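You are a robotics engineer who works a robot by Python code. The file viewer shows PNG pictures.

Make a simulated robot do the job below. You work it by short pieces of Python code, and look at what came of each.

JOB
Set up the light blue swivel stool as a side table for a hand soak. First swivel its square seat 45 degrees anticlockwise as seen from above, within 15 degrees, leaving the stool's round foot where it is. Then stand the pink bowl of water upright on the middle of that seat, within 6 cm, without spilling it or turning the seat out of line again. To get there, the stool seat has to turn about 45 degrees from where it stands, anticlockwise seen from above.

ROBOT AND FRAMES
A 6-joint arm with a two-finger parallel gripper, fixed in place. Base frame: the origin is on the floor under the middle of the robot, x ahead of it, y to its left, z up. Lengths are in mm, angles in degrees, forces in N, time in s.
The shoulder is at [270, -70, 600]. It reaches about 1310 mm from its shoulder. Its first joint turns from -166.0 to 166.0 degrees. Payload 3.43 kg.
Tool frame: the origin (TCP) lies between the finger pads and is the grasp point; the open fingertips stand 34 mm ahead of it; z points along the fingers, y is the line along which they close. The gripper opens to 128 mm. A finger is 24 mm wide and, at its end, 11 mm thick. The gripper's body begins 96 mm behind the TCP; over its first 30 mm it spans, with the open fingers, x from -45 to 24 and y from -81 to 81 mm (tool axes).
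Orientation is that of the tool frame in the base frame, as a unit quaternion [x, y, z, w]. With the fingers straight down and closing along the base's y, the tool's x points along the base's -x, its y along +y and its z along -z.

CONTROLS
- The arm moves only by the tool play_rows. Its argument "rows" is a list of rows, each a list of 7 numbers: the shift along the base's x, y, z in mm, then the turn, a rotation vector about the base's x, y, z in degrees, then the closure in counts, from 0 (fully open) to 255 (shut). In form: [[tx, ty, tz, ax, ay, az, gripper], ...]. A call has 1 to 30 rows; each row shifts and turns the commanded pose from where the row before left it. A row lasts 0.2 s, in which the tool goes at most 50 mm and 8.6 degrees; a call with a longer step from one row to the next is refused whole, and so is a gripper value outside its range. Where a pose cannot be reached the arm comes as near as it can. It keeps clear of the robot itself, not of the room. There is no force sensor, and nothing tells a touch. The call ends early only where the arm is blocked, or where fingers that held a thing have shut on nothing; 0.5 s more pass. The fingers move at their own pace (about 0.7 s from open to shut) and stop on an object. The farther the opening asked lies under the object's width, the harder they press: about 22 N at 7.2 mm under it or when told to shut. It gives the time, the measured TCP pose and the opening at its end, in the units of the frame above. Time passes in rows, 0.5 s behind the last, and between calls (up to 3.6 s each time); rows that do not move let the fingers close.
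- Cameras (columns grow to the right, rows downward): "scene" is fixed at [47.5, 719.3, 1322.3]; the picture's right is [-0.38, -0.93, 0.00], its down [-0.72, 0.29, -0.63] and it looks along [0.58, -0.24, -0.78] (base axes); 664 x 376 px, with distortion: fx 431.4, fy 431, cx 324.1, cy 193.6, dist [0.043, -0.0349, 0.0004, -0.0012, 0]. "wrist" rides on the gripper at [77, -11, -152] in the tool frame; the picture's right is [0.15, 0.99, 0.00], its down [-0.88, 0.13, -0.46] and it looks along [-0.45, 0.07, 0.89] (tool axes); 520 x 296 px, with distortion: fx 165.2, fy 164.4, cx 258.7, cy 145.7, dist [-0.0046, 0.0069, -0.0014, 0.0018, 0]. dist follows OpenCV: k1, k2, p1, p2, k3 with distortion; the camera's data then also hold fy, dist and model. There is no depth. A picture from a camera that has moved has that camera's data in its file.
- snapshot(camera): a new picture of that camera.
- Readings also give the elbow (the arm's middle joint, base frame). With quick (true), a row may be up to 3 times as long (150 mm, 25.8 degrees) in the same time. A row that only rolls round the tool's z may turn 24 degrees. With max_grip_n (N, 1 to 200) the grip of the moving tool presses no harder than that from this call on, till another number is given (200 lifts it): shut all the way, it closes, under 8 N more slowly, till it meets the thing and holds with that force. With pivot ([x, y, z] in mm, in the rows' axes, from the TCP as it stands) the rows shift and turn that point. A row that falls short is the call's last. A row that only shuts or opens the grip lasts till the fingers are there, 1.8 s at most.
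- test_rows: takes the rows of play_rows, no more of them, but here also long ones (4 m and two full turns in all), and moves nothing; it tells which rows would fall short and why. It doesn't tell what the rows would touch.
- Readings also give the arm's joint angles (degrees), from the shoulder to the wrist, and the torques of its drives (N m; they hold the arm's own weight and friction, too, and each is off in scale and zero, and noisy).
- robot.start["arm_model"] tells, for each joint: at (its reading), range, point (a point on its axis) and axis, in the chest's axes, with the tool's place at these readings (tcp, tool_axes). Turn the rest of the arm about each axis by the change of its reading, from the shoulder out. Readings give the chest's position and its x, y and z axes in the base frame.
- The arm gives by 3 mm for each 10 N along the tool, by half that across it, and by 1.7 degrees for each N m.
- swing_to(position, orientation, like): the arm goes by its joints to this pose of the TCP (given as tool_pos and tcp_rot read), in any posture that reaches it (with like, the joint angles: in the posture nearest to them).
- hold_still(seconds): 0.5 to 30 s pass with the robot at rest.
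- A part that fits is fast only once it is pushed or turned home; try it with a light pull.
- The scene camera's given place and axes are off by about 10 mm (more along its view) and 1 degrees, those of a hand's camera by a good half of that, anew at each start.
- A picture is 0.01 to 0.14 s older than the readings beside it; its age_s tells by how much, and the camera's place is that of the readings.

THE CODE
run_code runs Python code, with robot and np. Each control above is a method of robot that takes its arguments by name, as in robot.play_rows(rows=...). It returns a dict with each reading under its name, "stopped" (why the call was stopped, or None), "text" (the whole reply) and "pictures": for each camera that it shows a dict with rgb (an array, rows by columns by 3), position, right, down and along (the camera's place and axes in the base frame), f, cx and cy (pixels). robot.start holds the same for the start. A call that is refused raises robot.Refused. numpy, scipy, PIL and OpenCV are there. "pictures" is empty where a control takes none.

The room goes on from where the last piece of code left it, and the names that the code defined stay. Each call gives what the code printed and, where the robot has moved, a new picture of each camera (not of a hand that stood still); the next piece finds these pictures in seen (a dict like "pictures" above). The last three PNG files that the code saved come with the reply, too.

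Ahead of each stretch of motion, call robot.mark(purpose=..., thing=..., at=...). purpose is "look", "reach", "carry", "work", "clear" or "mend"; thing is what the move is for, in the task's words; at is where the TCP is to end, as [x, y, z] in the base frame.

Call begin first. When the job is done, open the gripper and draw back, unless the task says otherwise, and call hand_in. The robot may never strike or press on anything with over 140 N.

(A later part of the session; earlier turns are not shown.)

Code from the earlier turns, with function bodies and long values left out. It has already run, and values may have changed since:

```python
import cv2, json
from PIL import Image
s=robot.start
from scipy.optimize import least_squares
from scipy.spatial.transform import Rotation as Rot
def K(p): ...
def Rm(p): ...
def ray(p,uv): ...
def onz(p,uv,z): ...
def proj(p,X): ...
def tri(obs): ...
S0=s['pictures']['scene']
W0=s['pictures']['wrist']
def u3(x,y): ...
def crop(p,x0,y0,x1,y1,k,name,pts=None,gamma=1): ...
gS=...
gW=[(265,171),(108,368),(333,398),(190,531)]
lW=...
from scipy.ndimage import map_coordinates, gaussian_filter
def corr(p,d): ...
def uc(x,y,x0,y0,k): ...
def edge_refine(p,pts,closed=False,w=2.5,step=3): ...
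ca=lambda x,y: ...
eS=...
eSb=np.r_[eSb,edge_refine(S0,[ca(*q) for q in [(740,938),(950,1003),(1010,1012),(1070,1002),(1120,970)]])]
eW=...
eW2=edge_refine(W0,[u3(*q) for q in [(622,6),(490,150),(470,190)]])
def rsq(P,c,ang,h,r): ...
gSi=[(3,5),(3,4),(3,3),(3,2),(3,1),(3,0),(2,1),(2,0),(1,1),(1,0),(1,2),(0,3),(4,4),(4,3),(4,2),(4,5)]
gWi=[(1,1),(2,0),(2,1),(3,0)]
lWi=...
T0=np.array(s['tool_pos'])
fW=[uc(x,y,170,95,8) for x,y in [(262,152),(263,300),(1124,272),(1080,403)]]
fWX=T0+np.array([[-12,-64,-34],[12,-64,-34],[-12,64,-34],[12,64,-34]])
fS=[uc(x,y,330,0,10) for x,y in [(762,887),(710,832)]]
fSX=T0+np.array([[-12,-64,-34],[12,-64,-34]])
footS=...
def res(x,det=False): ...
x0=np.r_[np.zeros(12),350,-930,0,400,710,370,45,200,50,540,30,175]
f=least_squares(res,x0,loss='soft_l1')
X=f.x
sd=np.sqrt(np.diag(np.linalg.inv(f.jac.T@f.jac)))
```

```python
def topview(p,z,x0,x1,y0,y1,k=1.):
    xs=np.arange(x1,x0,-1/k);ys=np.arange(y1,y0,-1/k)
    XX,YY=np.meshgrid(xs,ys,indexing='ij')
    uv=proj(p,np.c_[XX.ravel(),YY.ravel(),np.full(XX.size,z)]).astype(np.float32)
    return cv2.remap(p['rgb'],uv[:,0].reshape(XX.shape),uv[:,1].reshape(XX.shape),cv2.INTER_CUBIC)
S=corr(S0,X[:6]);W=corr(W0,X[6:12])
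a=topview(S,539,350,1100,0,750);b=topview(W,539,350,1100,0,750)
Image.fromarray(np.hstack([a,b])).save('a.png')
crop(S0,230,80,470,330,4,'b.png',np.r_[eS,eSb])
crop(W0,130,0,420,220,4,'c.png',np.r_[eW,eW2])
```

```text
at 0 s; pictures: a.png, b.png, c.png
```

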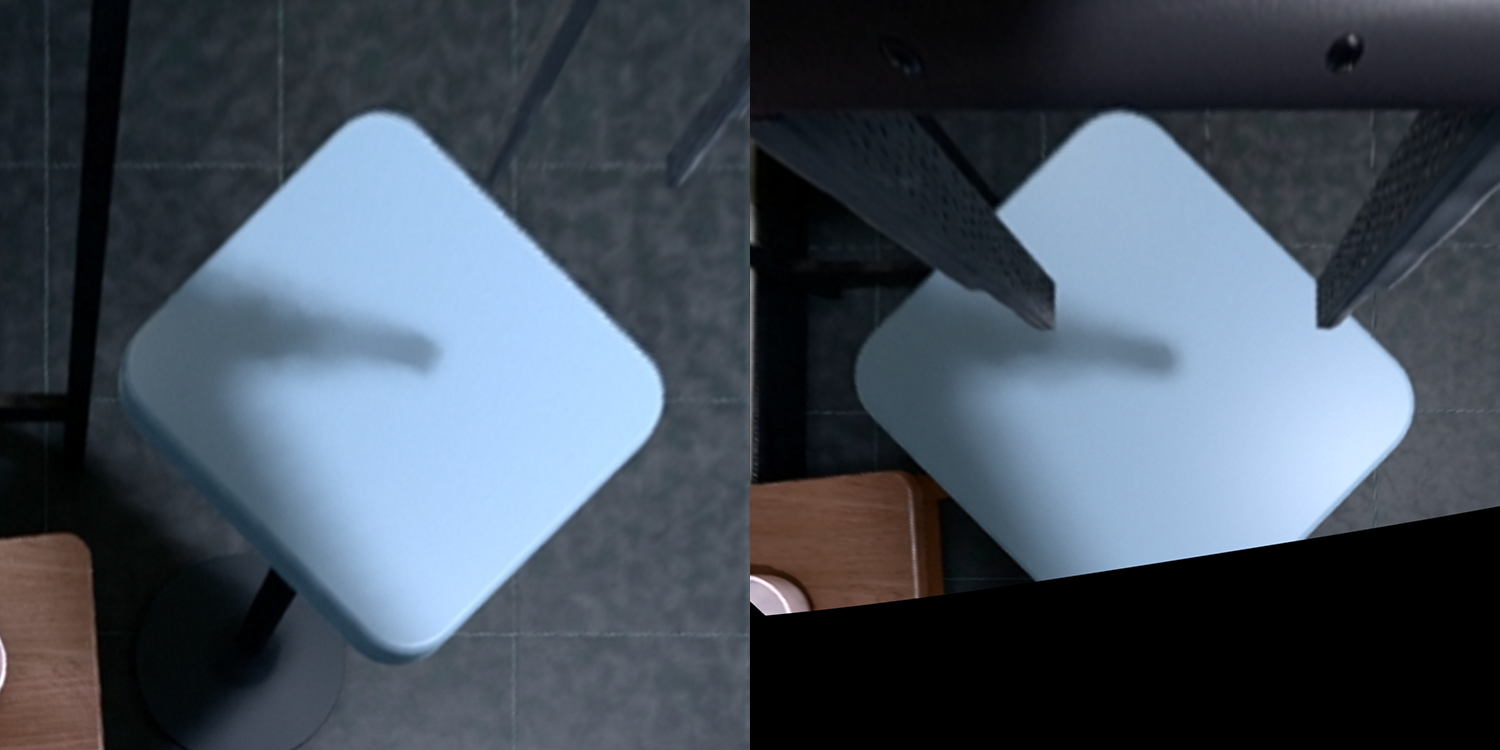

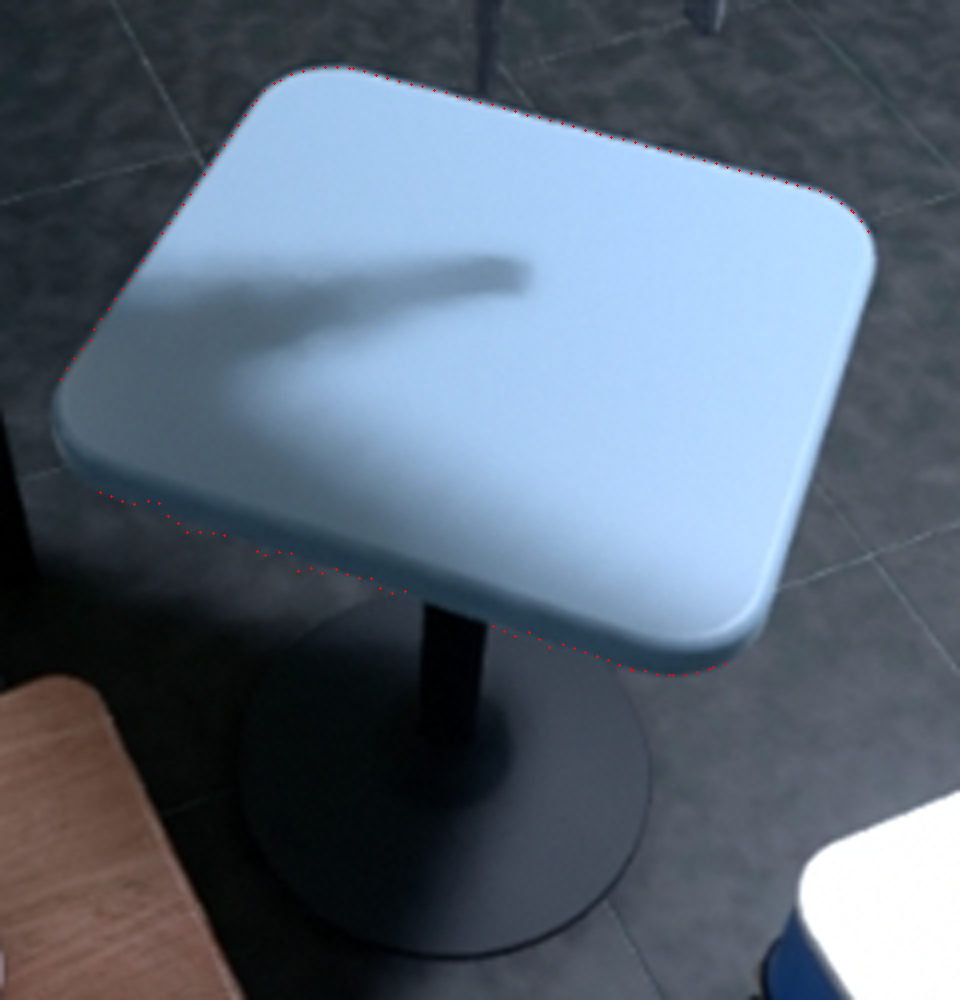

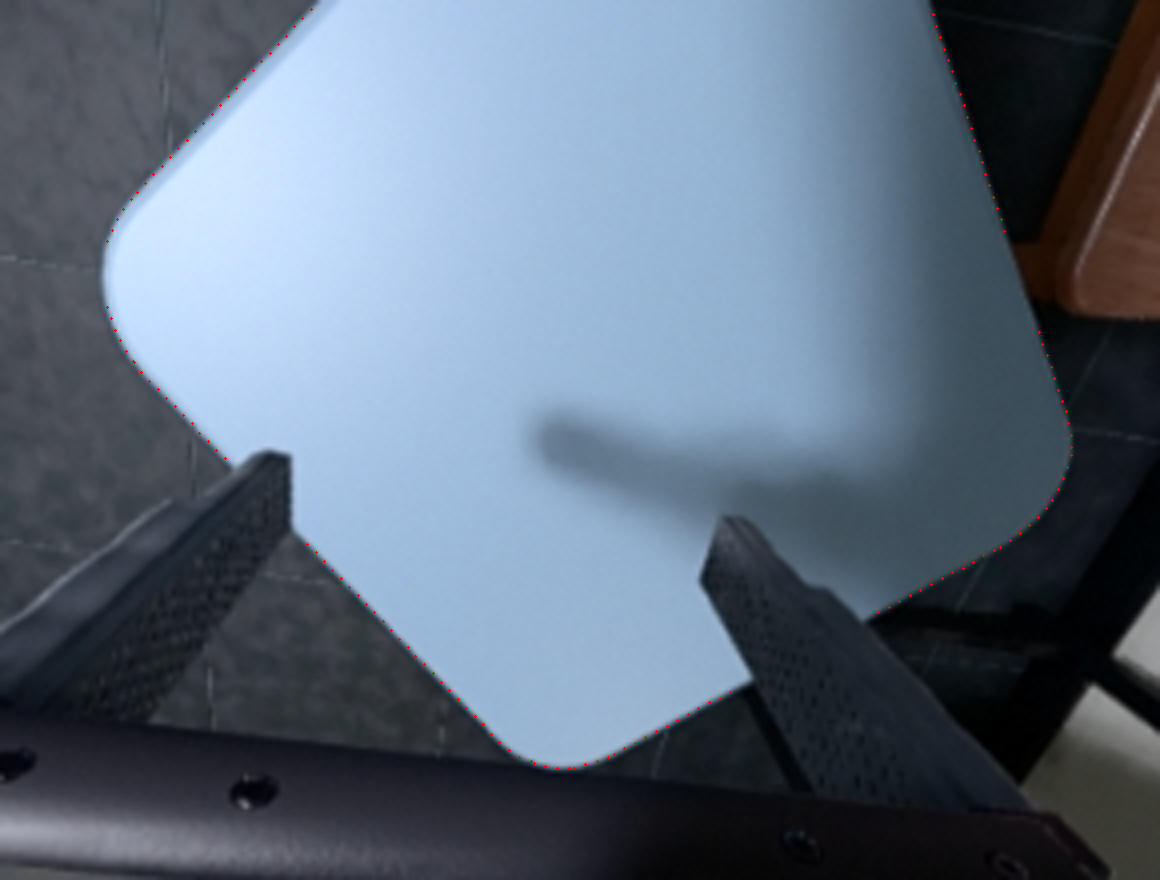

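```python
def rsq(P,c,ang,h,r):
    a=np.radians(ang);R=np.array([[np.cos(a),np.sin(a)],[-np.sin(a),np.cos(a)]])
    q=np.abs((P[:,:2]-c)@R.T)-(np.array(h)-r)
    return np.linalg.norm(np.maximum(q,0),axis=1)+np.minimum(q.max(1),0)-r
eSr=edge_refine(S0,[ca(*q) for q in [(1305,450),(1235,660),(1160,890)]])
def res(x,det=False):
    S=corr(S0,x[:6]);W=corr(W0,x[6:12]);gx,gy,ga,gp=x[12:16];cx,cy,ang,h1,r,z,th,fr,h2=x[16:25]
    h=np.array([h1,h2])
    a=np.radians(ga);G=np.array([[np.cos(a),np.sin(a)],[-np.sin(a),np.cos(a)]])
    gpt=lambda I:np.c_[np.array([gx,gy])+gp*np.array(I)@G,np.zeros(len(I))]
    o={}
    o['pr']=np.r_[x[:3]/[8,8,14],x[3:6]/.8,x[6:9]/[4,4,7],x[9:12]/.5]
    o['gS']=(proj(S,gpt(gSi))-[u3(*q) for q in gS]).ravel()/.7
    o['gW']=(proj(W,gpt(gWi))-[u3(*q) for q in gW]).ravel()/.7
    P=(onz(W,[u3(*q) for q in lW],0)[:,:2]-[gx,gy])@G.T
    o['lW']=np.array([P[i,k]-gp*j for i,(k,j) in enumerate(lWi)])/5
    o['fW']=(proj(W,fWX)-fW).ravel()/.7
    o['fS']=(proj(S,fSX)-fS).ravel()/.8
    o['eS']=rsq(onz(S,eS,z-2),[cx,cy],ang,h-3,r)/3
    o['eSb']=rsq(onz(S,eSb,z-th),[cx,cy],ang,h-1,r)/6
    o['eSr']=rsq(onz(S,eSr,z-th),[cx,cy],ang,h,r)/3
    o['eW']=rsq(onz(W,eW,z-3),[cx,cy],ang,h-1,r)/3
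    o['eW2']=rsq(onz(W,eW2,z-5),[cx,cy],ang,h,r)/3
    o['foot']=(np.linalg.norm(onz(S,footS,12)[:,:2]-[cx,cy],axis=1)-fr)/8
    return o if det else np.concatenate(list(o.values()))
x0=np.r_[np.zeros(12),350,-930,0,400,710,370,45,220,50,540,30,175,200]
f=least_squares(res,x0,loss='soft_l1');X=f.x
sd=np.sqrt(np.diag(np.linalg.inv(f.jac.T@f.jac)))
print(X);print(sd)
for k,v in res(X,True).items(): print(k,len(v),np.sqrt((v**2).mean()))
S=corr(S0,X[:6]);W=corr(W0,X[6:12])
cb=lambda x,y:uc(x,y,140,280,12)
rimS=edge_refine(S0,[cb(*q) for q in [(322,640),(345,520),(420,390),(520,295),(640,230),(770,208),(900,232),(1010,310),(1070,420),(1085,520),(1055,650),(985,770),(880,865),(760,920),(640,938),(520,915),(410,850),(345,750),(322,640)]],w=1.5,step=2)
cc=lambda x,y:uc(x,y,440,0,14)
rimW=[cc(*q) for q in [(885,20),(845,130),(828,240),(840,330),(880,398),(940,438),(1020,455),(1100,445)]]
def rb(x):
    return np.r_[(np.linalg.norm(onz(S,rimS,x[2])[:,:2]-x[:2],axis=1)-x[3]),(np.linalg.norm(onz(W,rimW,x[2])[:,:2]-x[:2],axis=1)-x[3])]
fb=least_squares(rb,[400,800,500,60]);print(fb.x,fb.fun[-8:],fb.fun.std())
print('chair corner',tri([(S,u3(752,750)),(W,u3(1200,232))]))
```

```text
[  -7.21    4.4    -3.17   -0.75   -1.25   -0.35    0.64    0.63    0.21    0.83   -0.88    0.08  359.06 -908.42   -0.01  400.51  711.08  363.37   45.03
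  218.45   57.76  556.7    30.12  177.38  198.51]
[4.85 3.03 3.92 0.12 0.23 0.26 0.79 0.85 1.28 0.18 0.18 0.29 7.27 4.24 0.33 1.   1.17 0.88 0.35 1.05 1.63 1.93 2.71 2.61 1.16]
pr 12 0.937818172677167
gS 32 0.6851733362338533
gW 8 0.8629119284761422
lW 20 0.5654922512945944
fW 8 0.5266757729182407
fS 4 0.7769494358825683
eS 87 0.1516488425126839
eSb 49 0.45558163606638685
eSr 27 0.10156966023281302
eW 120 0.13586745674996226
eW2 27 0.11389776863989086
foot 12 0.30809929772992695
[456.9  808.77 498.17  60.03] [-0.37 -0.56 -0.61 -0.37  0.14  0.77  1.45  1.16] 0.2891621835486675
chair corner (array([622.38, 665.3 , 454.32]), [np.float64(7.41576966142696), np.float64(7.415769661427126)])
at 0 s; pictures: none, as the robot has not moved
```

```python
print('table leg foot',onz(S,[u3(705,678),u3(240,830)],0),'table corner',[onz(S,[u3(645,150)],z) for z in (720,750,780)])
print('chair back',onz(S,[u3(192,1020),u3(145,1040)],452))
def prof(n,ramp=.35):
    t=(np.arange(n*20)+.5)/(n*20)
    v=np.minimum(1,np.minimum(t,1-t)/ramp);v=.5-.5*np.cos(np.pi*v)
    c=np.r_[0,np.cumsum(v)];c/=c[-1]
    return c[::20]
def mkrows(P,Y,g):
    g=np.broadcast_to(g,(len(P)-1,))
    return [[*map(float,P[i+1]-P[i]),0.,0.,float(Y[i+1]-Y[i]),int(round(g[i]))] for i in range(len(P)-1)]
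def bez(C,u):
    from math import comb
    C=np.array(C,float);n=len(C)-1;t=np.linspace(0,1,600)
    B=sum(comb(n,i)*(t**i*(1-t)**(n-i))[:,None]*C[i] for i in range(n+1))
    L=np.r_[0,np.cumsum(np.linalg.norm(np.diff(B,axis=0),axis=1))];L/=L[-1]
    return np.c_[[np.interp(u,L,B[:,k]) for k in range(3)]].T
u=prof(15,.28)
A=np.array([725.,626.5,635.])
rows1=mkrows(bez([T0,[724,590,760],A],u),-90*u,0)
print(np.abs(np.array(rows1)).max(0))
print(robot.test_rows(rows=rows1+[[0,0,-88,0,0,0,0],[-192,-70,0,0,0,46,0],[0,0,90,0,0,0,0],[-76,252,0,0,0,0,0],[0,0,-130,0,0,0,0]])['text'])
```

```text
table leg foot [[1037.3   649.67    0.  ]
 [1033.8  1184.73    0.  ]] table corner [array([[1036.39,  592.  ,  720.  ]]), array([[986.99, 598.78, 750.  ]]), array([[937.59, 605.56, 780.  ]])]
chair back [[ 556.67 1066.22  452.  ]
 [ 554.31 1094.98  452.  ]]
[ 0.7  34.12 24.54  0.    0.    8.33  0.  ]
every row is in reach
at 0 s; pictures: scene, wrist
```

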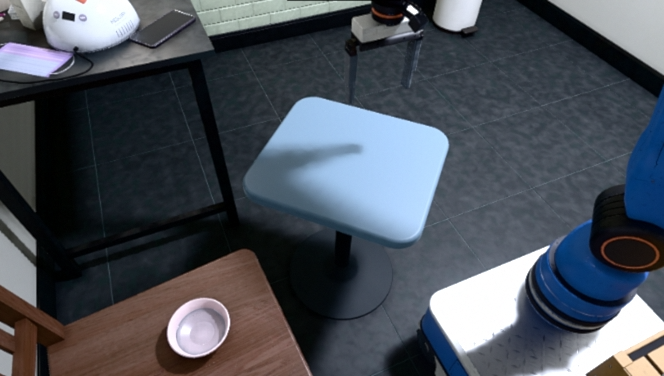

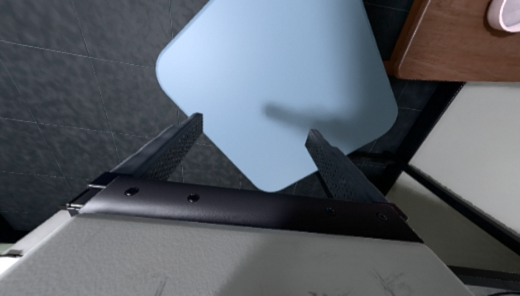

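```python
robot.mark(purpose="reach",thing="light blue swivel stool's seat",at=[725,626.5,548])
r1=robot.play_rows(rows=rows1);print(r1['text'])
cmd=A.copy();yaw=-90.
```

```text
time_s: 4.2
tool_pos: [724.6, 626.6, 636.1]
tcp_rot: [0.708, 0.707, 0.0, 0.001]
opening: 127.8
joint angles: [-57.0, 34.8, 0.0, 78.6, -0.1, 66.3, 147.1]
joint torques: [0.32, -47.84, 0.53, -13.94, 0.02, -0.01, -0.14]
elbow: [467.7, 236.2, 1046.5]
joints allow a turn about the tool's z of: [20.0, -320.0]
chest position: [272.1, 0.5, 598.2]
chest axes: [[1.0, 0.0, -0.0017], [0.0, 1.0, -0.0015], [0.0017, 0.0015, 1.0]]
at 4 s; pictures: scene, wrist
```

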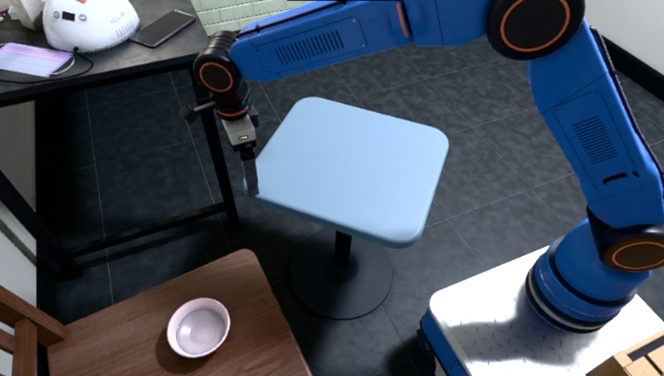

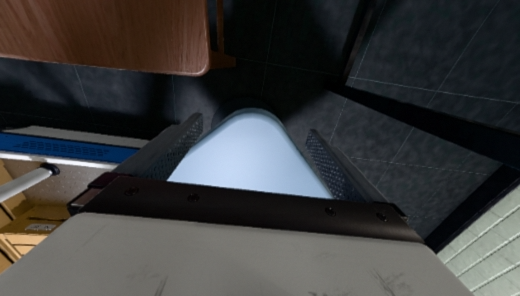

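```python
W1r=seen['wrist'];S1r=seen['scene']
W1=corr(W1r,X[6:12]);S1=corr(S1r,X[:6])
print(S1r['position'],S1r['along'],W1r['position'])
def outline(c,ang,h,r,z,n=12):
    pts=[]
    for k,(sx,sy) in enumerate([(1,1),(-1,1),(-1,-1),(1,-1)]):
        a=np.radians(np.linspace(90*k,90*k+90,n))
        pts.append(np.c_[sx*(h[0]-r)+r*np.cos(a),sy*(h[1]-r)+r*np.sin(a)])
    o=[]
    for k in range(4): o+= [pts[k],np.linspace(pts[k][-1],pts[(k+1)%4][0],25)]
    o=np.vstack(o);a=np.radians(ang)
    return np.c_[o@np.array([[np.cos(a),np.sin(a)],[-np.sin(a),np.cos(a)]])+c,np.full(len(o),z)]
H=np.array([X[19],X[24]])
O=np.r_[outline(X[16:18],X[18],H,X[20],X[21]-5),outline(X[16:18],X[18],H,X[20],X[21]-30)]
crop(W1,150,80,370,210,7,'a.png',proj(W1,O),gamma=.6)
```

```text
[  47.5  719.3 1322.3] [ 0.58 -0.24 -0.78] [713.  703.9 789.7]
at 4 s; pictures: a.png
```

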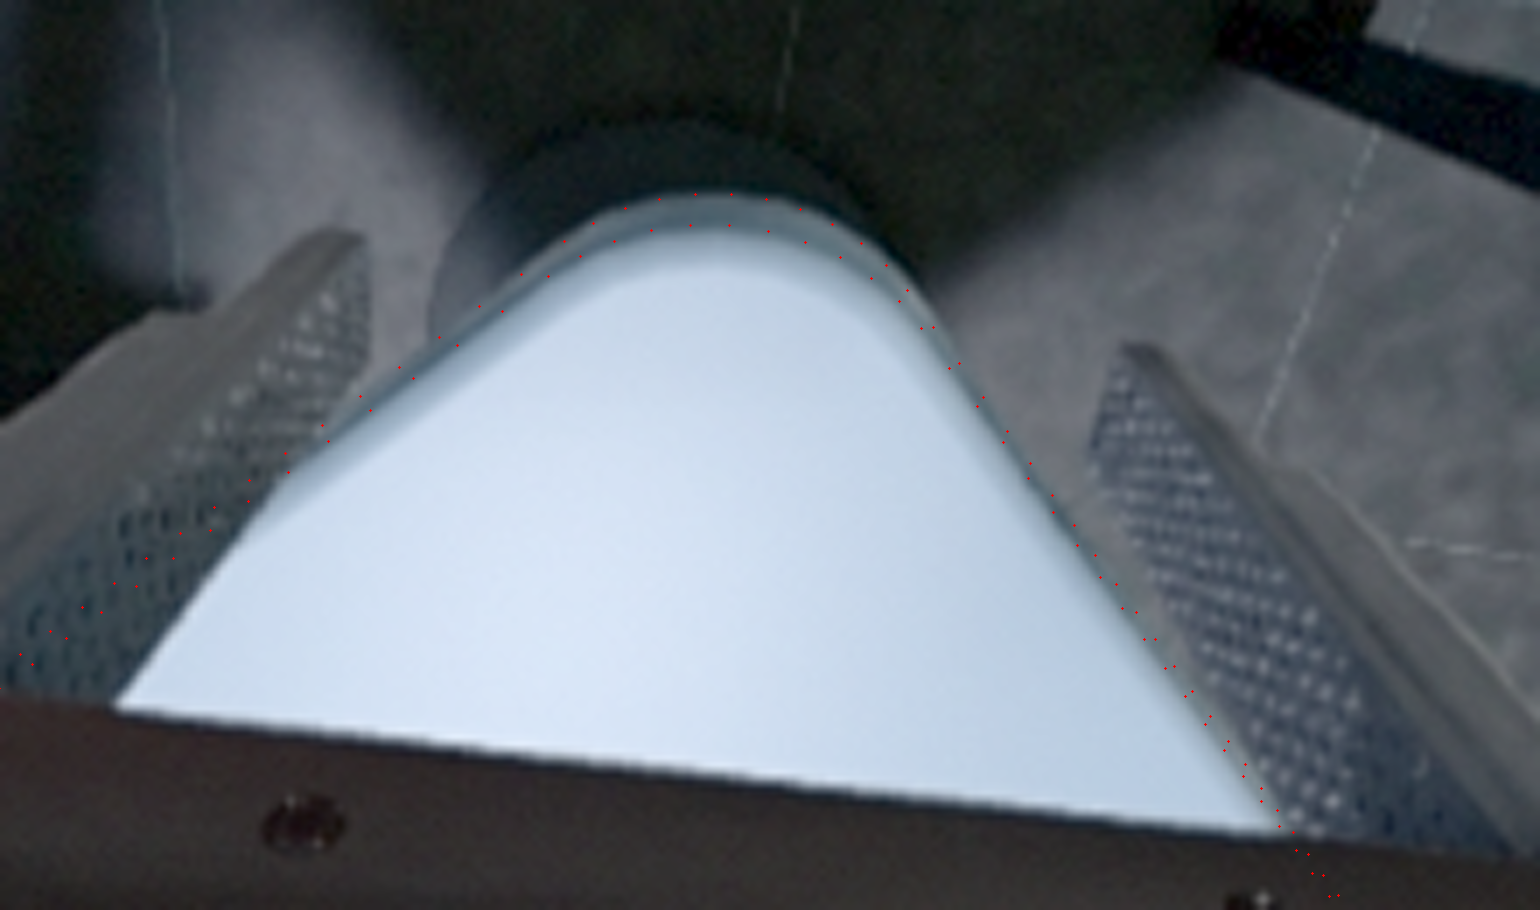

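```python
u=prof(7,.45)
B=np.array([725.3,626.5,548.])
g=np.array([0,0,0,15,32,48,58])
r2=robot.play_rows(rows=mkrows(bez([cmd,B],u),0*u,g));print(r2['text']);cmd=B.copy()
```

```text
time_s: 6.0
tool_pos: [724.6, 625.5, 549.1]
tcp_rot: [0.708, 0.707, 0.0, 0.0]
opening: 98.5
joint angles: [-56.9, 38.3, 0.0, 83.2, 0.0, 58.3, 146.9]
joint torques: [0.31, -50.75, 0.72, -14.22, 0.18, -0.07, -0.26]
elbow: [481.9, 257.5, 1021.4]
joints allow a turn about the tool's z of: [20.0, -320.0]
chest position: [272.1, 0.6, 598.2]
chest axes: [[1.0, 0.0, -0.0017], [0.0, 1.0, -0.0017], [0.0017, 0.0017, 1.0]]
at 6 s; pictures: scene, wrist
```

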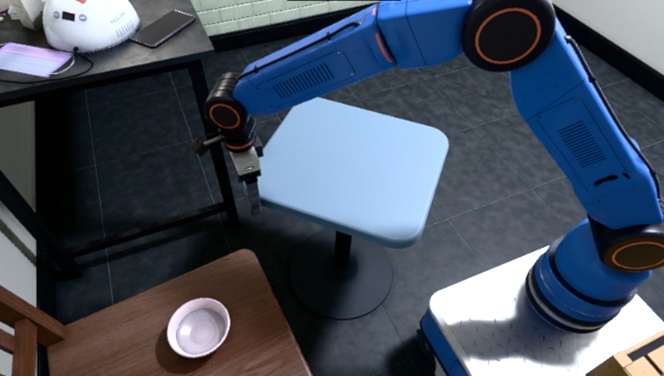

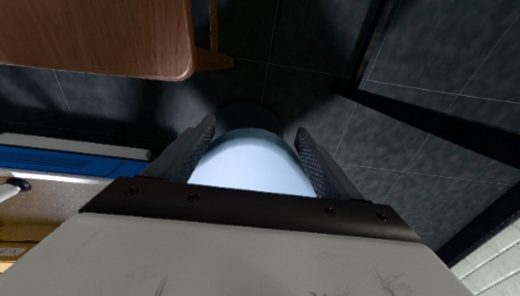

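```python
W2r=seen['wrist']
C=np.array([X[16],X[17],0])
u=prof(18,.35);th=46*u
P=np.array([C+Rot.from_euler('z',t,degrees=True).apply(cmd-C) for t in th])
robot.mark(purpose="work",thing="light blue swivel stool's seat",at=[float(v) for v in P[-1]])
r3=robot.play_rows(rows=mkrows(P,th,58));print(r3['text'],r3['stopped']);cmd=P[-1].copy();yaw+=46
print(cmd)
```

```text
time_s: 9.8
tool_pos: [530.8, 556.0, 548.9]
tcp_rot: [0.37, 0.929, -0.001, 0.001]
opening: 99.5
joint angles: [-67.5, 25.4, 0.0, 106.7, -0.1, 47.8, 111.1]
joint torques: [2.92, -40.05, 0.7, -9.87, -0.54, 1.4, 0.18]
elbow: [380.4, 196.5, 1097.1]
joints allow a turn about the tool's z of: [60.0, -280.0]
chest position: [272.0, 0.6, 598.3]
chest axes: [[1.0, 0.0, -0.0015], [0.0, 1.0, -0.0016], [0.0015, 0.0016, 1.0]] None
[531.67 556.38 548.  ]
at 10 s; pictures: scene, wrist
```

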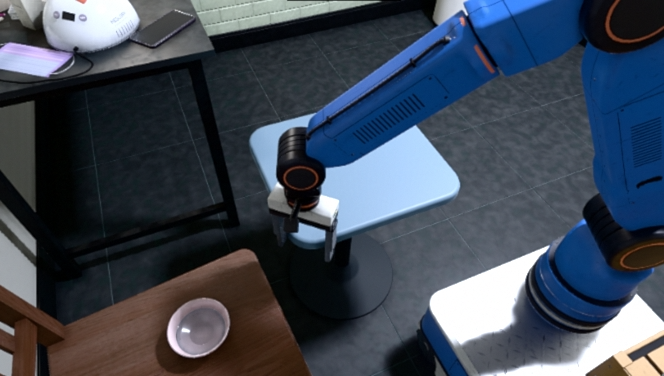

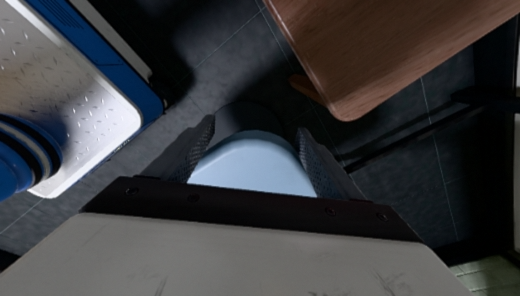

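```python
S3r=seen['scene'];W3r=seen['wrist'];S3=corr(S3r,X[:6])
e1=edge_refine(S3r,[(352,233.5),(440,203)],w=3.5);e2=edge_refine(S3r,[(421,131),(455,173)],w=3.5);e3=edge_refine(S3r,[(263,127),(300,116)],w=3.5)
def lang(p,e,z):
    P=onz(p,e,z)[:,:2];c=P.mean(0);d=np.linalg.svd(P-c)[2][0];n=np.array([-d[1],d[0]])
    return np.degrees(np.arctan2(d[1],d[0]))%180,abs((c-X[16:18])@n),((P-c)@n).std()
print(lang(S3,e1,527),lang(S3,e2,555),lang(S3,e3,555))
O=np.r_[outline(X[16:18],X[18]+44,H,X[20],X[21]-5)]
crop(S3,230,80,470,330,5,'a.png',np.r_[proj(S3,O),footS],gamma=.6)
```

```text
(np.float64(89.56568470171531), np.float64(184.60009287290583), np.float64(0.18444815887866148)) (np.float64(179.58669211818764), np.float64(215.28436664453446), np.float64(0.17677398717373463)) (np.float64(89.99243322942259), np.float64(195.78180000852655), np.float64(0.3792382364997214))
at 10 s; pictures: a.png
```

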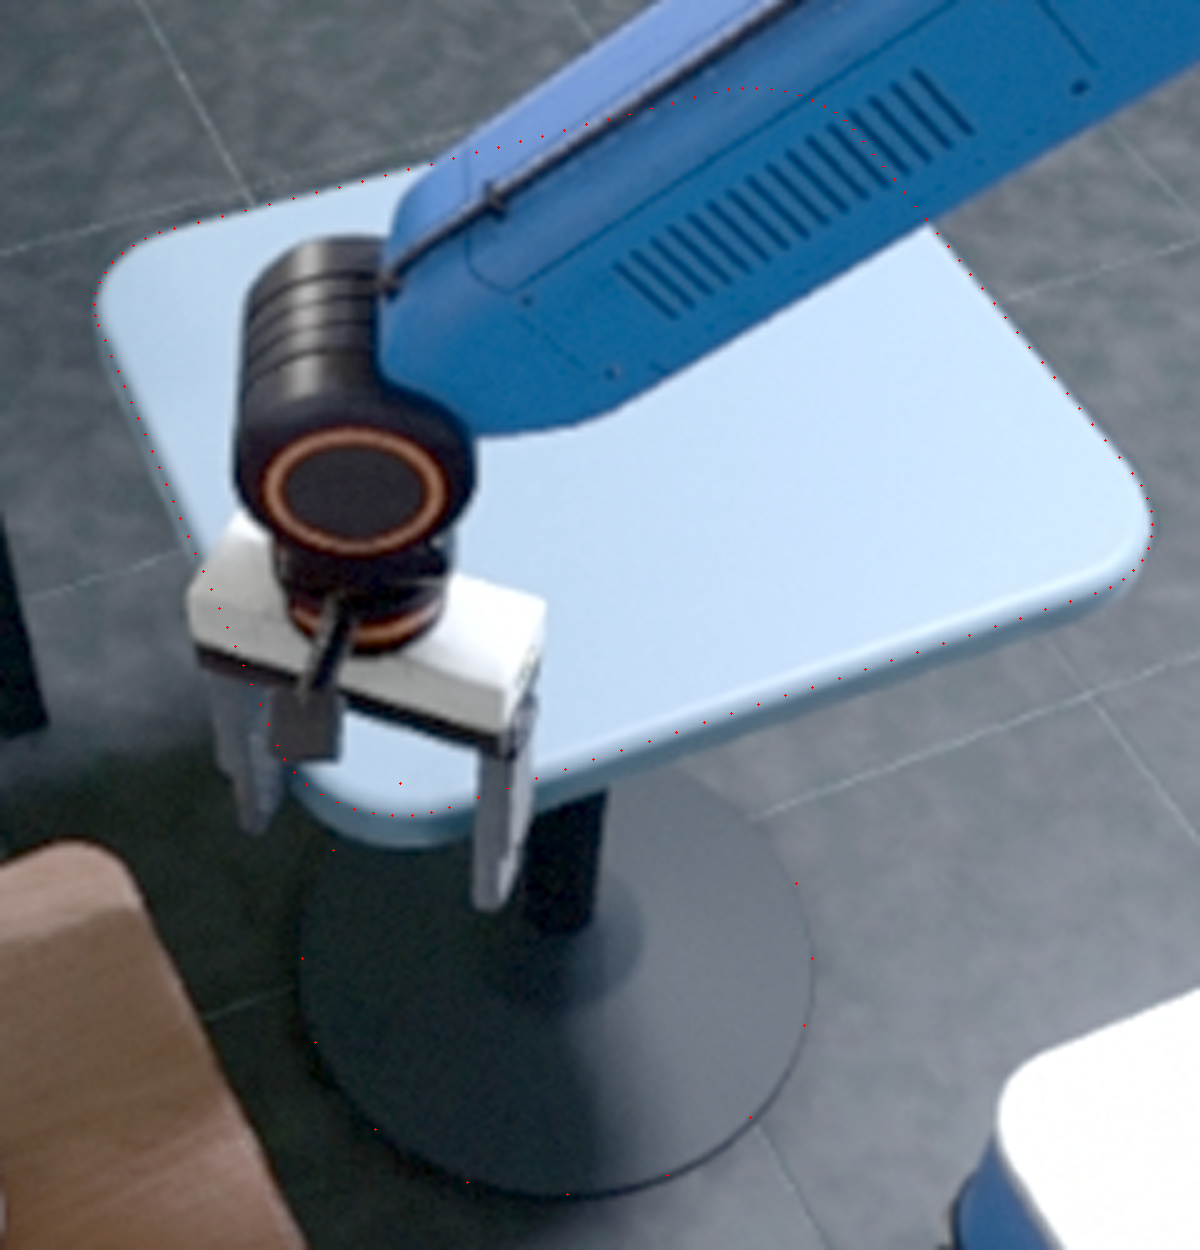

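```python
D=cmd+np.array([-24,28,6.])
robot.mark(purpose="clear",thing="light blue swivel stool's seat",at=[float(v) for v in D])
u=prof(3,.5)
r4=robot.play_rows(rows=mkrows(bez([cmd,D],u),0*u,0));cmd=D.copy()
robot.mark(purpose="reach",thing="pink bowl of water",at=[457,809,495])
E=np.array([457.,809.,565.])
u=prof(9,.4)
r5=robot.play_rows(rows=mkrows(bez([cmd,[470,660,585],[457,790,590],E],u),0*u,0));cmd=E.copy();print(r5['text'],r5['stopped'])
```

```text
time_s: 13.2
tool_pos: [455.8, 807.9, 567.2]
tcp_rot: [0.373, 0.928, -0.002, 0.0]
opening: 127.8
joint angles: [-78.1, 44.4, 0.0, 69.4, 0.0, 66.3, 122.0]
joint torques: [0.1, -55.33, 0.64, -14.73, 0.13, 0.06, -0.16]
elbow: [358.9, 353.6, 978.2]
joints allow a turn about the tool's z of: [50.0, -290.0]
chest position: [271.9, 1.0, 598.3]
chest axes: [[1.0, 0.0001, -0.0014], [-0.0001, 1.0, -0.0024], [0.0014, 0.0024, 1.0]] None
at 13 s; pictures: scene, wrist
```

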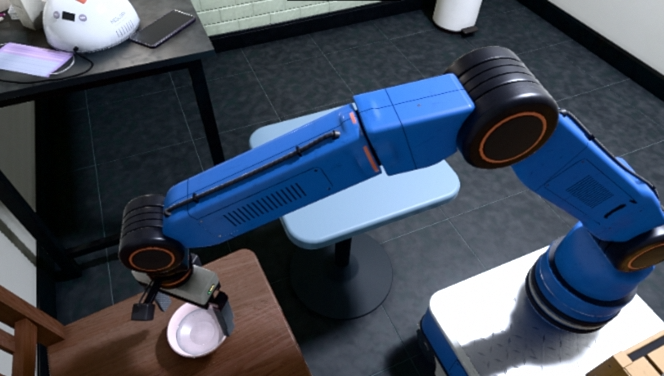

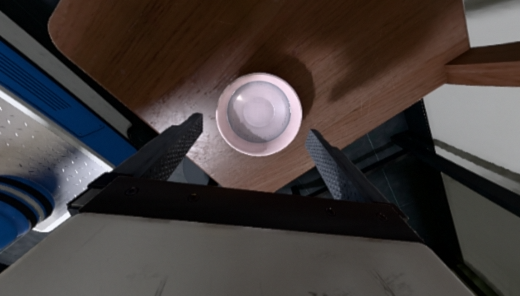

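```python
W5r=seen['wrist'];S5r=seen['scene'];W5=corr(W5r,X[6:12]);S5=corr(S5r,X[:6])
a=np.radians(np.arange(0,361,15))
circ=lambda c,r,z:np.c_[c[0]+r*np.cos(a),c[1]+r*np.sin(a),np.full(len(a),z)]
rim5=edge_refine(W5r,np.c_[259+43*np.cos(a),114+42*np.sin(a)],w=2.2,step=2)
for z in (490,495,500,505,510):
    o=[]
    for p,e in((W5,rim5),(S,rimS)):
        P=onz(p,e,z)[:,:2];ff=least_squares(lambda x:np.linalg.norm(P-x[:2],axis=1)-x[2],[457,809,60],loss='soft_l1',f_scale=.5);o+=[ff.x,round(ff.fun.std(),2)]
    print(z,*o)
crop(W5,190,50,330,170,10,'a.png',rim5)
crop(S5,120,250,260,376,9,'b.png',gamma=.7)
crop(W5,0,0,520,296,3,'c.png',gamma=.55)
```

```text
490 [458.69 809.56  62.43] 0.41 [460.94 809.52  60.61] 0.2
495 [457.28 810.51  61.07] 0.4 [458.44 809.03  60.25] 0.2
500 [455.86 811.46  59.72] 0.39 [455.94 808.54  59.88] 0.2
505 [454.45 812.42  58.37] 0.38 [453.44 808.05  59.52] 0.2
510 [453.03 813.37  57.01] 0.37 [450.94 807.56  59.15] 0.2
at 13 s; pictures: a.png, b.png, c.png
```

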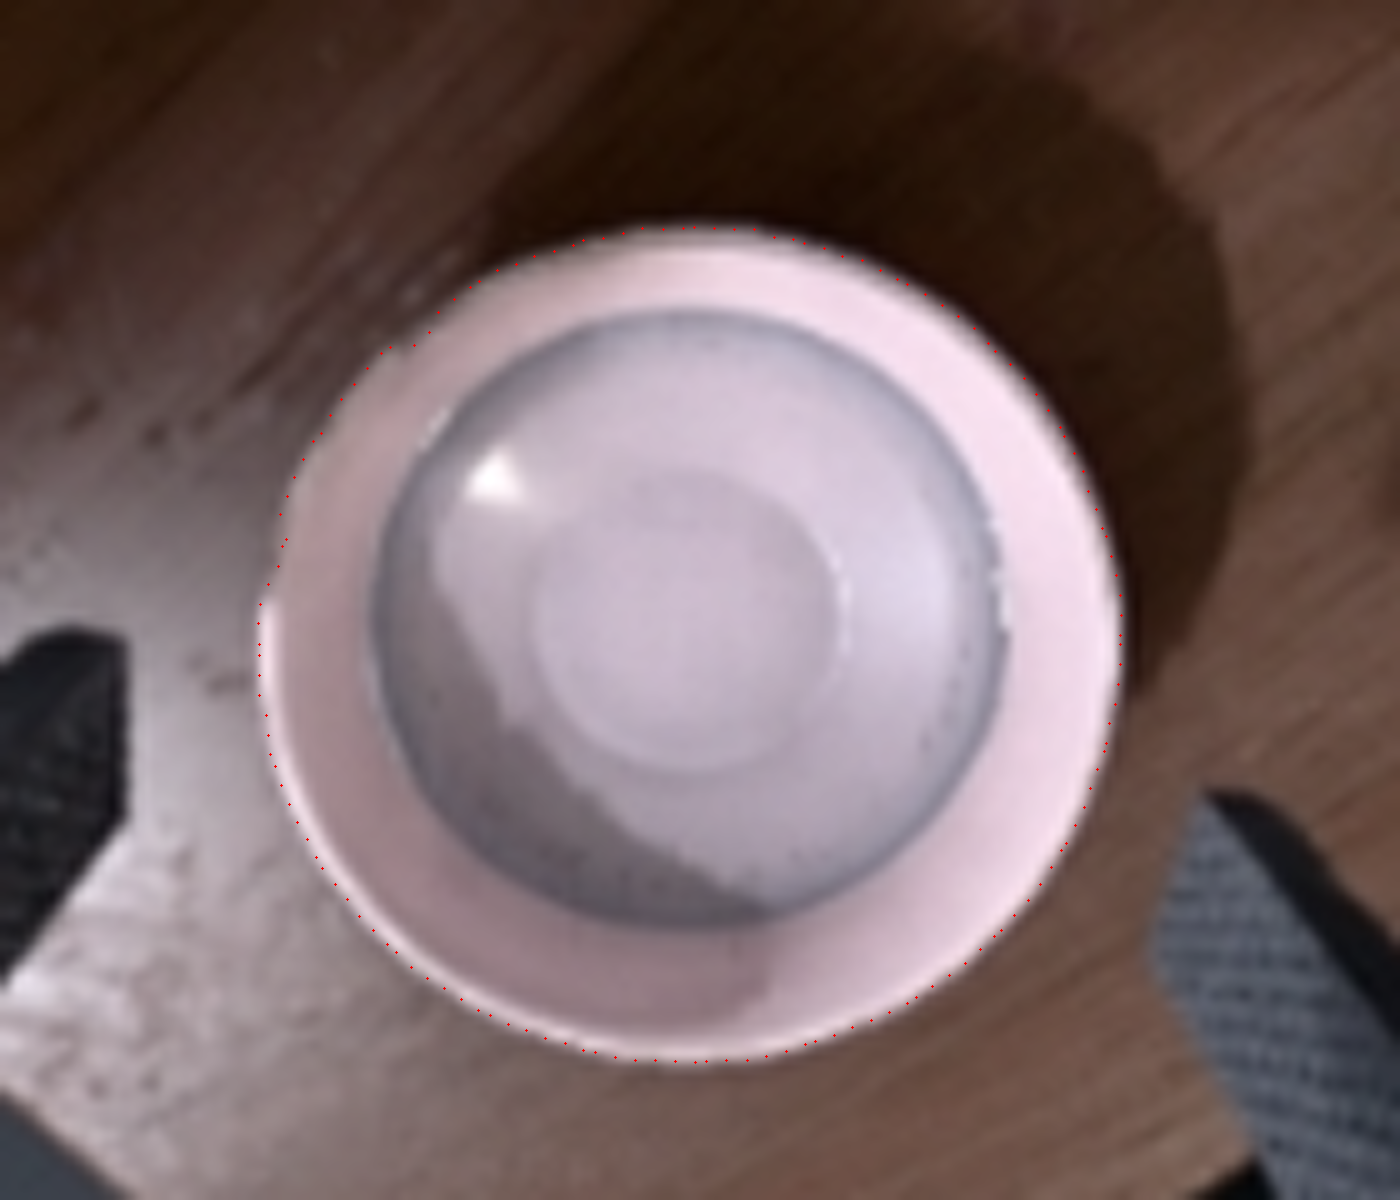

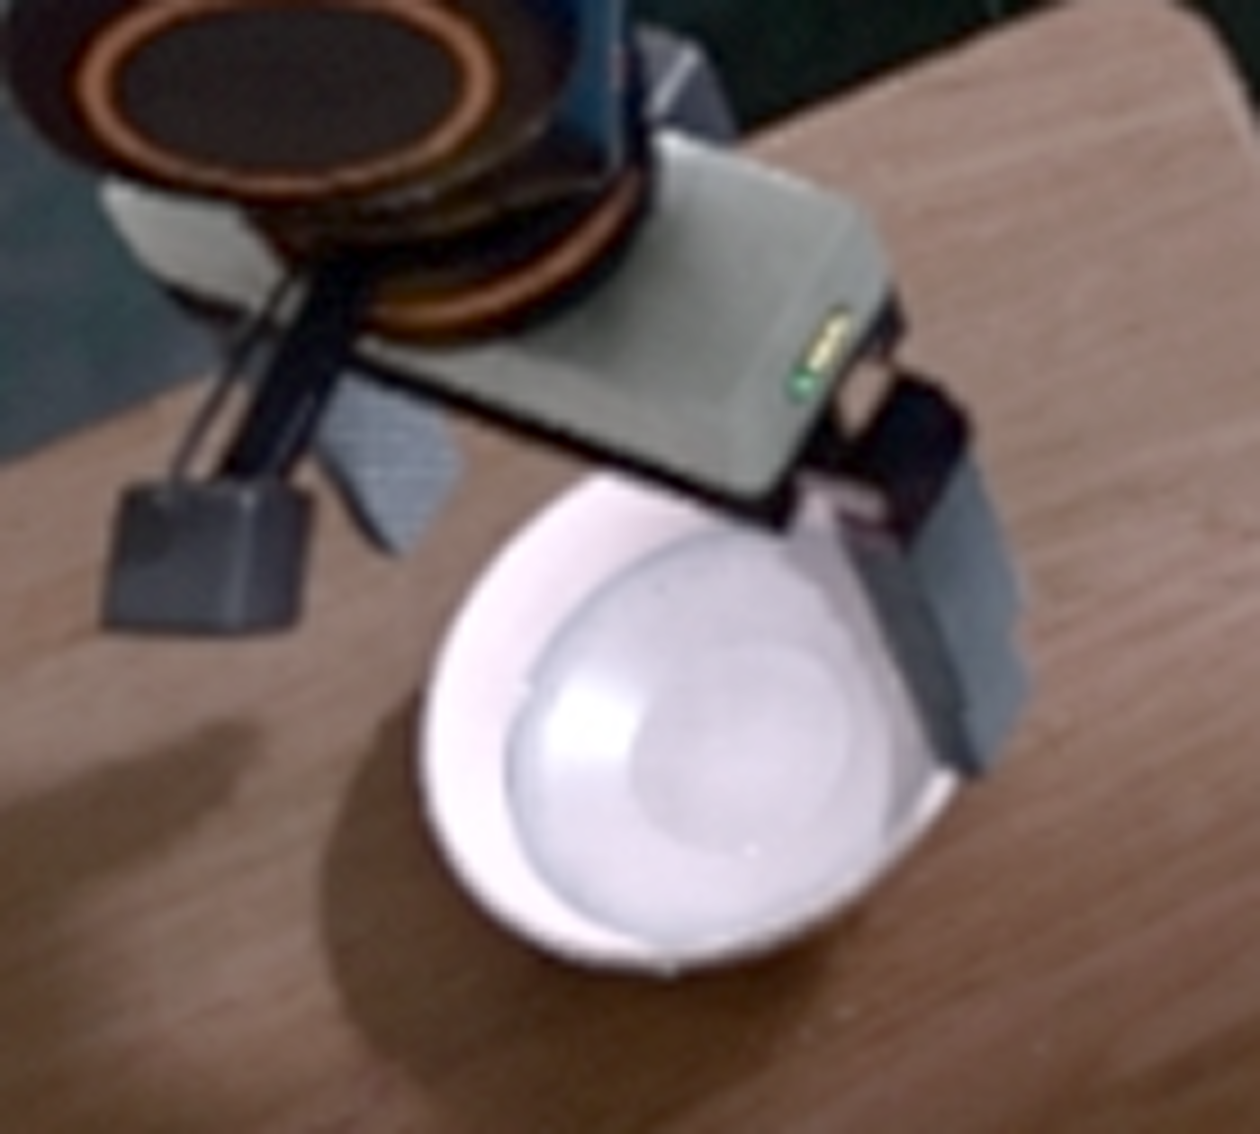

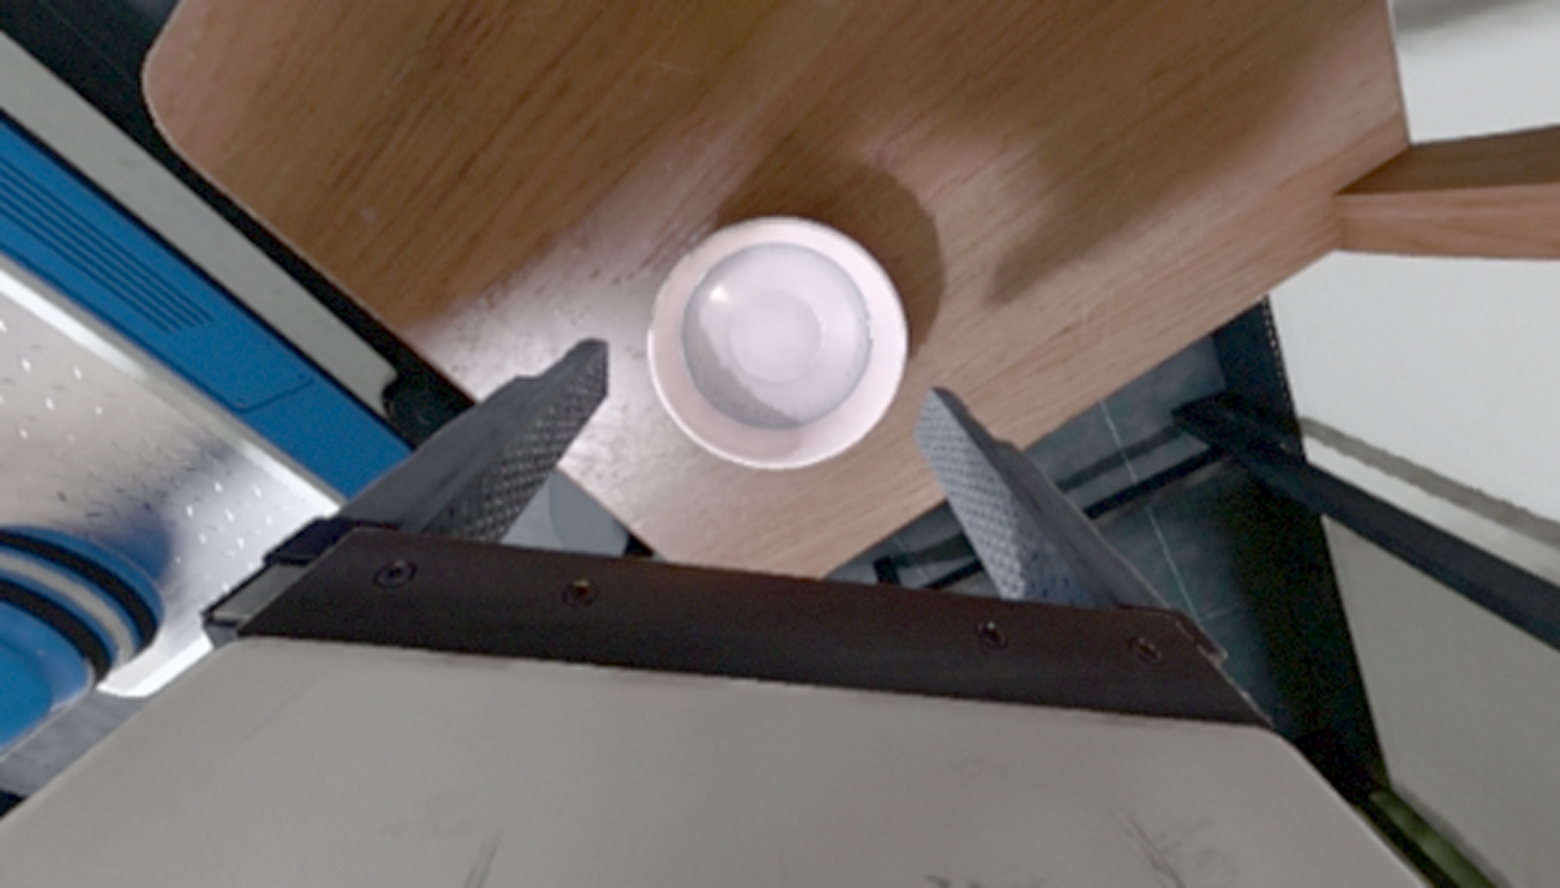

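```python
W2=corr(W2r,X[6:12]);W3=corr(W3r,X[6:12])
def edge_r(p,pts,w=2.5,step=2):
    q=dict(p);q['rgb']=p['rgb'][:,:,::-1];return edge_refine(q,pts,w=w,step=step)
cS=edge_r(S0,[u3(220,966),u3(700,757)])
cW=np.r_[edge_r(W5r,[u3(840,566),u3(935,505)]),edge_r(W5r,[u3(1040,440),u3(1320,263)])]
for z in (435,440,445,450,455,460):
    o=[]
    for p,e in((S,cS),(W5,cW)):
        P=onz(p,e,z);c=np.polyfit(P[:,1]-850,P[:,0],1);o.append(c)
    print(z,*o)
print('post',tri([(S,u3(193,1019)),(W5,u3(1339,195))]),tri([(S,u3(142,1041)),(W5,u3(1408,146))]),tri([(S,u3(194,978)),(W5,u3(1341,250))]))
# shadow of bowl
shS=[cb(*q) for q in [(270,600),(215,690),(188,800),(200,900),(250,1005),(330,1090),(430,1125),(540,1122),(650,1085)]]
shW=[uc(x,y,190,50,10) for x,y in [(1160,155),(1210,225),(1235,310),(1247,410),(1235,520),(1195,620),(1060,80)]]
for z in (435,440,445,450,455,460):
    P=np.r_[onz(S,shS,z),onz(W5,shW,z)][:,:2];ff=least_squares(lambda x:np.linalg.norm(P-x[:2],axis=1)-x[2],[440,840,62]);print(z,ff.x,ff.fun.std())
# water line & inner bottom
wS=[cb(*q) for q in [(432,660),(470,535),(560,420),(680,350),(800,335),(900,365),(990,440),(470,800),(560,870)]]
wW=[uc(x,y,190,50,10) for x,y in [(370,610),(440,420),(680,306),(920,400),(1005,620),(920,830),(690,930),(460,840)]]
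bS=[cb(*q) for q in [(600,660),(660,550),(790,497),(880,550),(890,630),(830,735),(720,780),(630,745)]]
bW=[uc(x,y,190,50,10) for x,y in [(527,620),(570,515),(685,470),(800,520),(843,620),(795,725),(685,772),(570,725)]]
for nm,aS,aW in(('water',wS,wW),('bottom',bS,bW)):
    ff=least_squares(lambda x:np.r_[np.linalg.norm(onz(S,aS,x[3])[:,:2]+[-.4,2.5]-x[:2],axis=1),np.linalg.norm(onz(W5,aW,x[3])[:,:2]-x[:2],axis=1)]-x[2],[456,810,40,470]);print(nm,ff.x,ff.fun.std())
# fingertip check
Rt=Rot.from_quat(r5['tcp_rot']);tp=np.array(r5['tool_pos'])
print(onz(W5,fW,tp[2]-34).mean(0),tp+Rt.apply([0,0,34]))
print(proj(S5,tp+Rt.apply([[12,64,34],[-12,64,34],[12,-64,34]])),[uc(x,y,120,250,9) for x,y in[(405,555),(467,460),(968,775)]])
```

```text
435 [ -0.11 621.61] [ -0.11 624.34]
440 [ -0.11 618.29] [ -0.11 620.3 ]
445 [ -0.11 614.97] [ -0.11 616.26]
450 [ -0.11 611.65] [ -0.11 612.23]
455 [ -0.11 608.33] [ -0.11 608.19]
460 [ -0.11 605.  ] [ -0.11 604.15]
post (array([ 549.3 , 1059.96,  466.75]), [np.float64(0.7295130762934889), np.float64(0.7295130762936025)]) (array([ 551.1 , 1094.44,  457.57]), [np.float64(0.00693893257754202), np.float64(0.0069389325776798615)]) (array([ 578.13, 1058.27,  466.46]), [np.float64(0.18755265768083124), np.float64(0.18755265768097587)])
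435 [462.52 848.46  60.27] 2.0238708356278243
440 [460.58 847.35  60.33] 1.9065908097201827
445 [458.65 846.22  60.4 ] 1.8210258965203523
450 [456.72 845.08  60.48] 1.769688015757435
455 [454.78 843.93  60.58] 1.7534719577428135
460 [452.85 842.77  60.69] 1.7712594121602956
water [455.51 811.45  47.9  478.76] 0.37465513206539247
bottom [455.35 811.    24.22 467.04] 0.46715151239478514
[456.35 807.19 533.2 ] [455.75 807.77 533.2 ]
[[162.54 312.9 ]
 [169.79 301.95]
 [221.9  335.99]] [[164.55555555555554, 311.22222222222223], [171.44444444444446, 300.6666666666667], [227.11111111111111, 335.6666666666667]]
at 13 s; pictures: none, as the robot has not moved
```

```python
def hp(im):
    g=np.log(im.astype(float).sum(2)+10);return gaussian_filter(g,1.2)-gaussian_filter(g,5)
def ncc(a,b):
    a=a[8:-8,8:-8];b=b[8:-8,8:-8];a=a-a.mean();b=b-b.mean();return (a*b).sum()/np.sqrt((a*a).sum()*(b*b).sum())
V={'S':S,'W0':W,'W1':W1,'W2':W2,'W3':W3,'W5':W5}
reg=(500,600,680,770)
zs=np.arange(435,480,1.)
T={k:[hp(topview(p,z,*reg)) for z in zs] for k,p in V.items()}
import itertools
for a_,b_ in itertools.combinations(V,2):
    c=np.array([ncc(x,y) for x,y in zip(T[a_],T[b_])]);print(a_,b_,zs[c.argmax()],round(c.max(),2))
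ims=[topview(p,460,380,680,600,900,1.6) for p in V.values()]
Image.fromarray((255*(np.vstack([np.hstack(ims[:3]),np.hstack(ims[3:])])/255.)**.7).astype(np.uint8)).save('a.png')
```

```text
S W0 453.0 0.49
S W1 453.0 0.22
S W2 453.0 0.05
S W3 455.0 0.51
S W5 447.0 0.12
W0 W1 451.0 0.14
W0 W2 452.0 0.1
W0 W3 451.0 0.71
W0 W5 452.0 0.23
W1 W2 452.0 0.01
W1 W3 451.0 0.03
W1 W5 452.0 0.03
W2 W3 451.0 0.06
W2 W5 477.0 0.07
W3 W5 450.0 0.17
at 13 s; pictures: a.png
```

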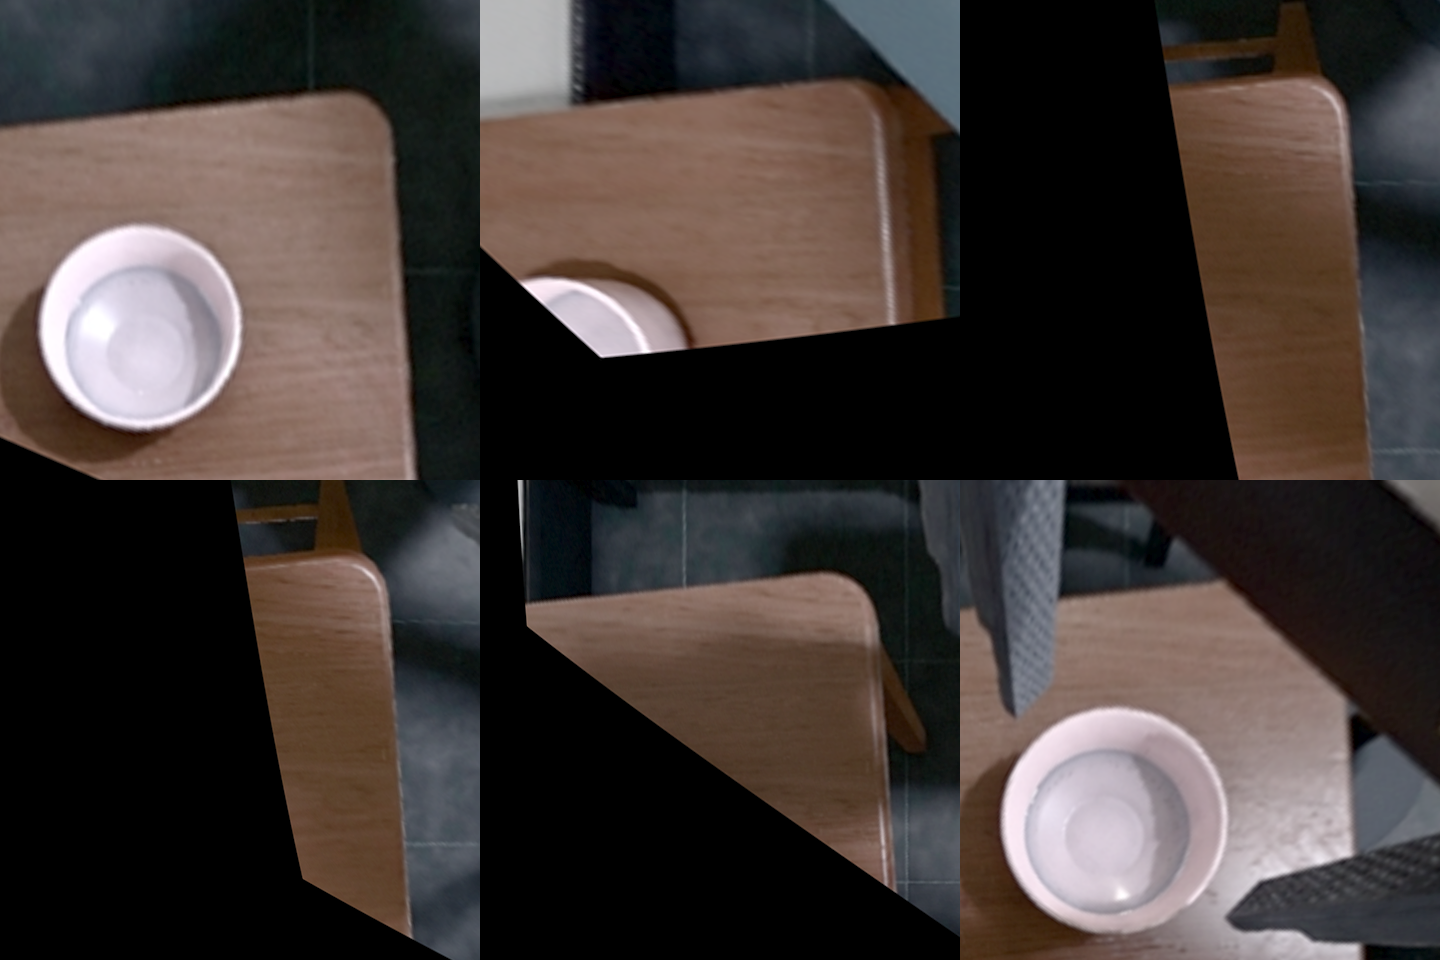

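```python
F=cmd+np.array([0,3.7,-28.])
u=prof(4,.5)
r6=robot.play_rows(rows=mkrows(bez([cmd,F],u),0*u,0));cmd=F.copy();print(r6['text'])
W6r=robot.snapshot(camera='wrist')['pictures']['wrist'];W6=corr(W6r,X[6:12])
def fitrim(pr,p,c,z,r=60):
    e=edge_refine(pr,proj(p,circ(c,r,z)),w=2.2,step=2)
    ff=least_squares(lambda x:np.linalg.norm(onz(p,e,x[2])[:,:2]-x[:2],axis=1)-r,[*c,z],loss='cauchy',f_scale=.4)
    return ff.x,e
bx,e=fitrim(W6r,W6,[456.3,811.2],498.5)
tp=np.array(r6['tool_pos']);Rt=Rot.from_quat(r6['tcp_rot'])
print(bx,Rt.inv().apply(bx-tp),Rt.inv().apply(onz(W6,fW,tp[2]-34)-tp))
crop(W6,180,55,340,190,8,'a.png',e)
```

```text
time_s: 14.4
tool_pos: [455.3, 811.3, 539.0]
tcp_rot: [0.375, 0.927, -0.001, -0.001]
opening: 127.8
joint angles: [-78.1, 45.8, 0.0, 70.1, 0.0, 64.1, 122.0]
joint torques: [-0.21, -55.4, 0.09, -13.8, 0.01, -0.01, -0.09]
elbow: [361.8, 363.8, 967.1]
joints allow a turn about the tool's z of: [50.0, -290.0]
chest position: [271.9, 1.0, 598.3]
chest axes: [[1.0, 0.0, -0.0014], [0.0, 1.0, -0.0024], [0.0014, 0.0024, 1.0]]
[456.3  812.3  498.01] [-0.07  1.52 40.99] [[ 10.61 -63.15  34.18]
 [-12.94 -63.02  34.15]
 [ 11.56  66.07  33.84]
 [-11.32  65.9   33.82]]
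at 14 s; pictures: scene, wrist, a.png
```

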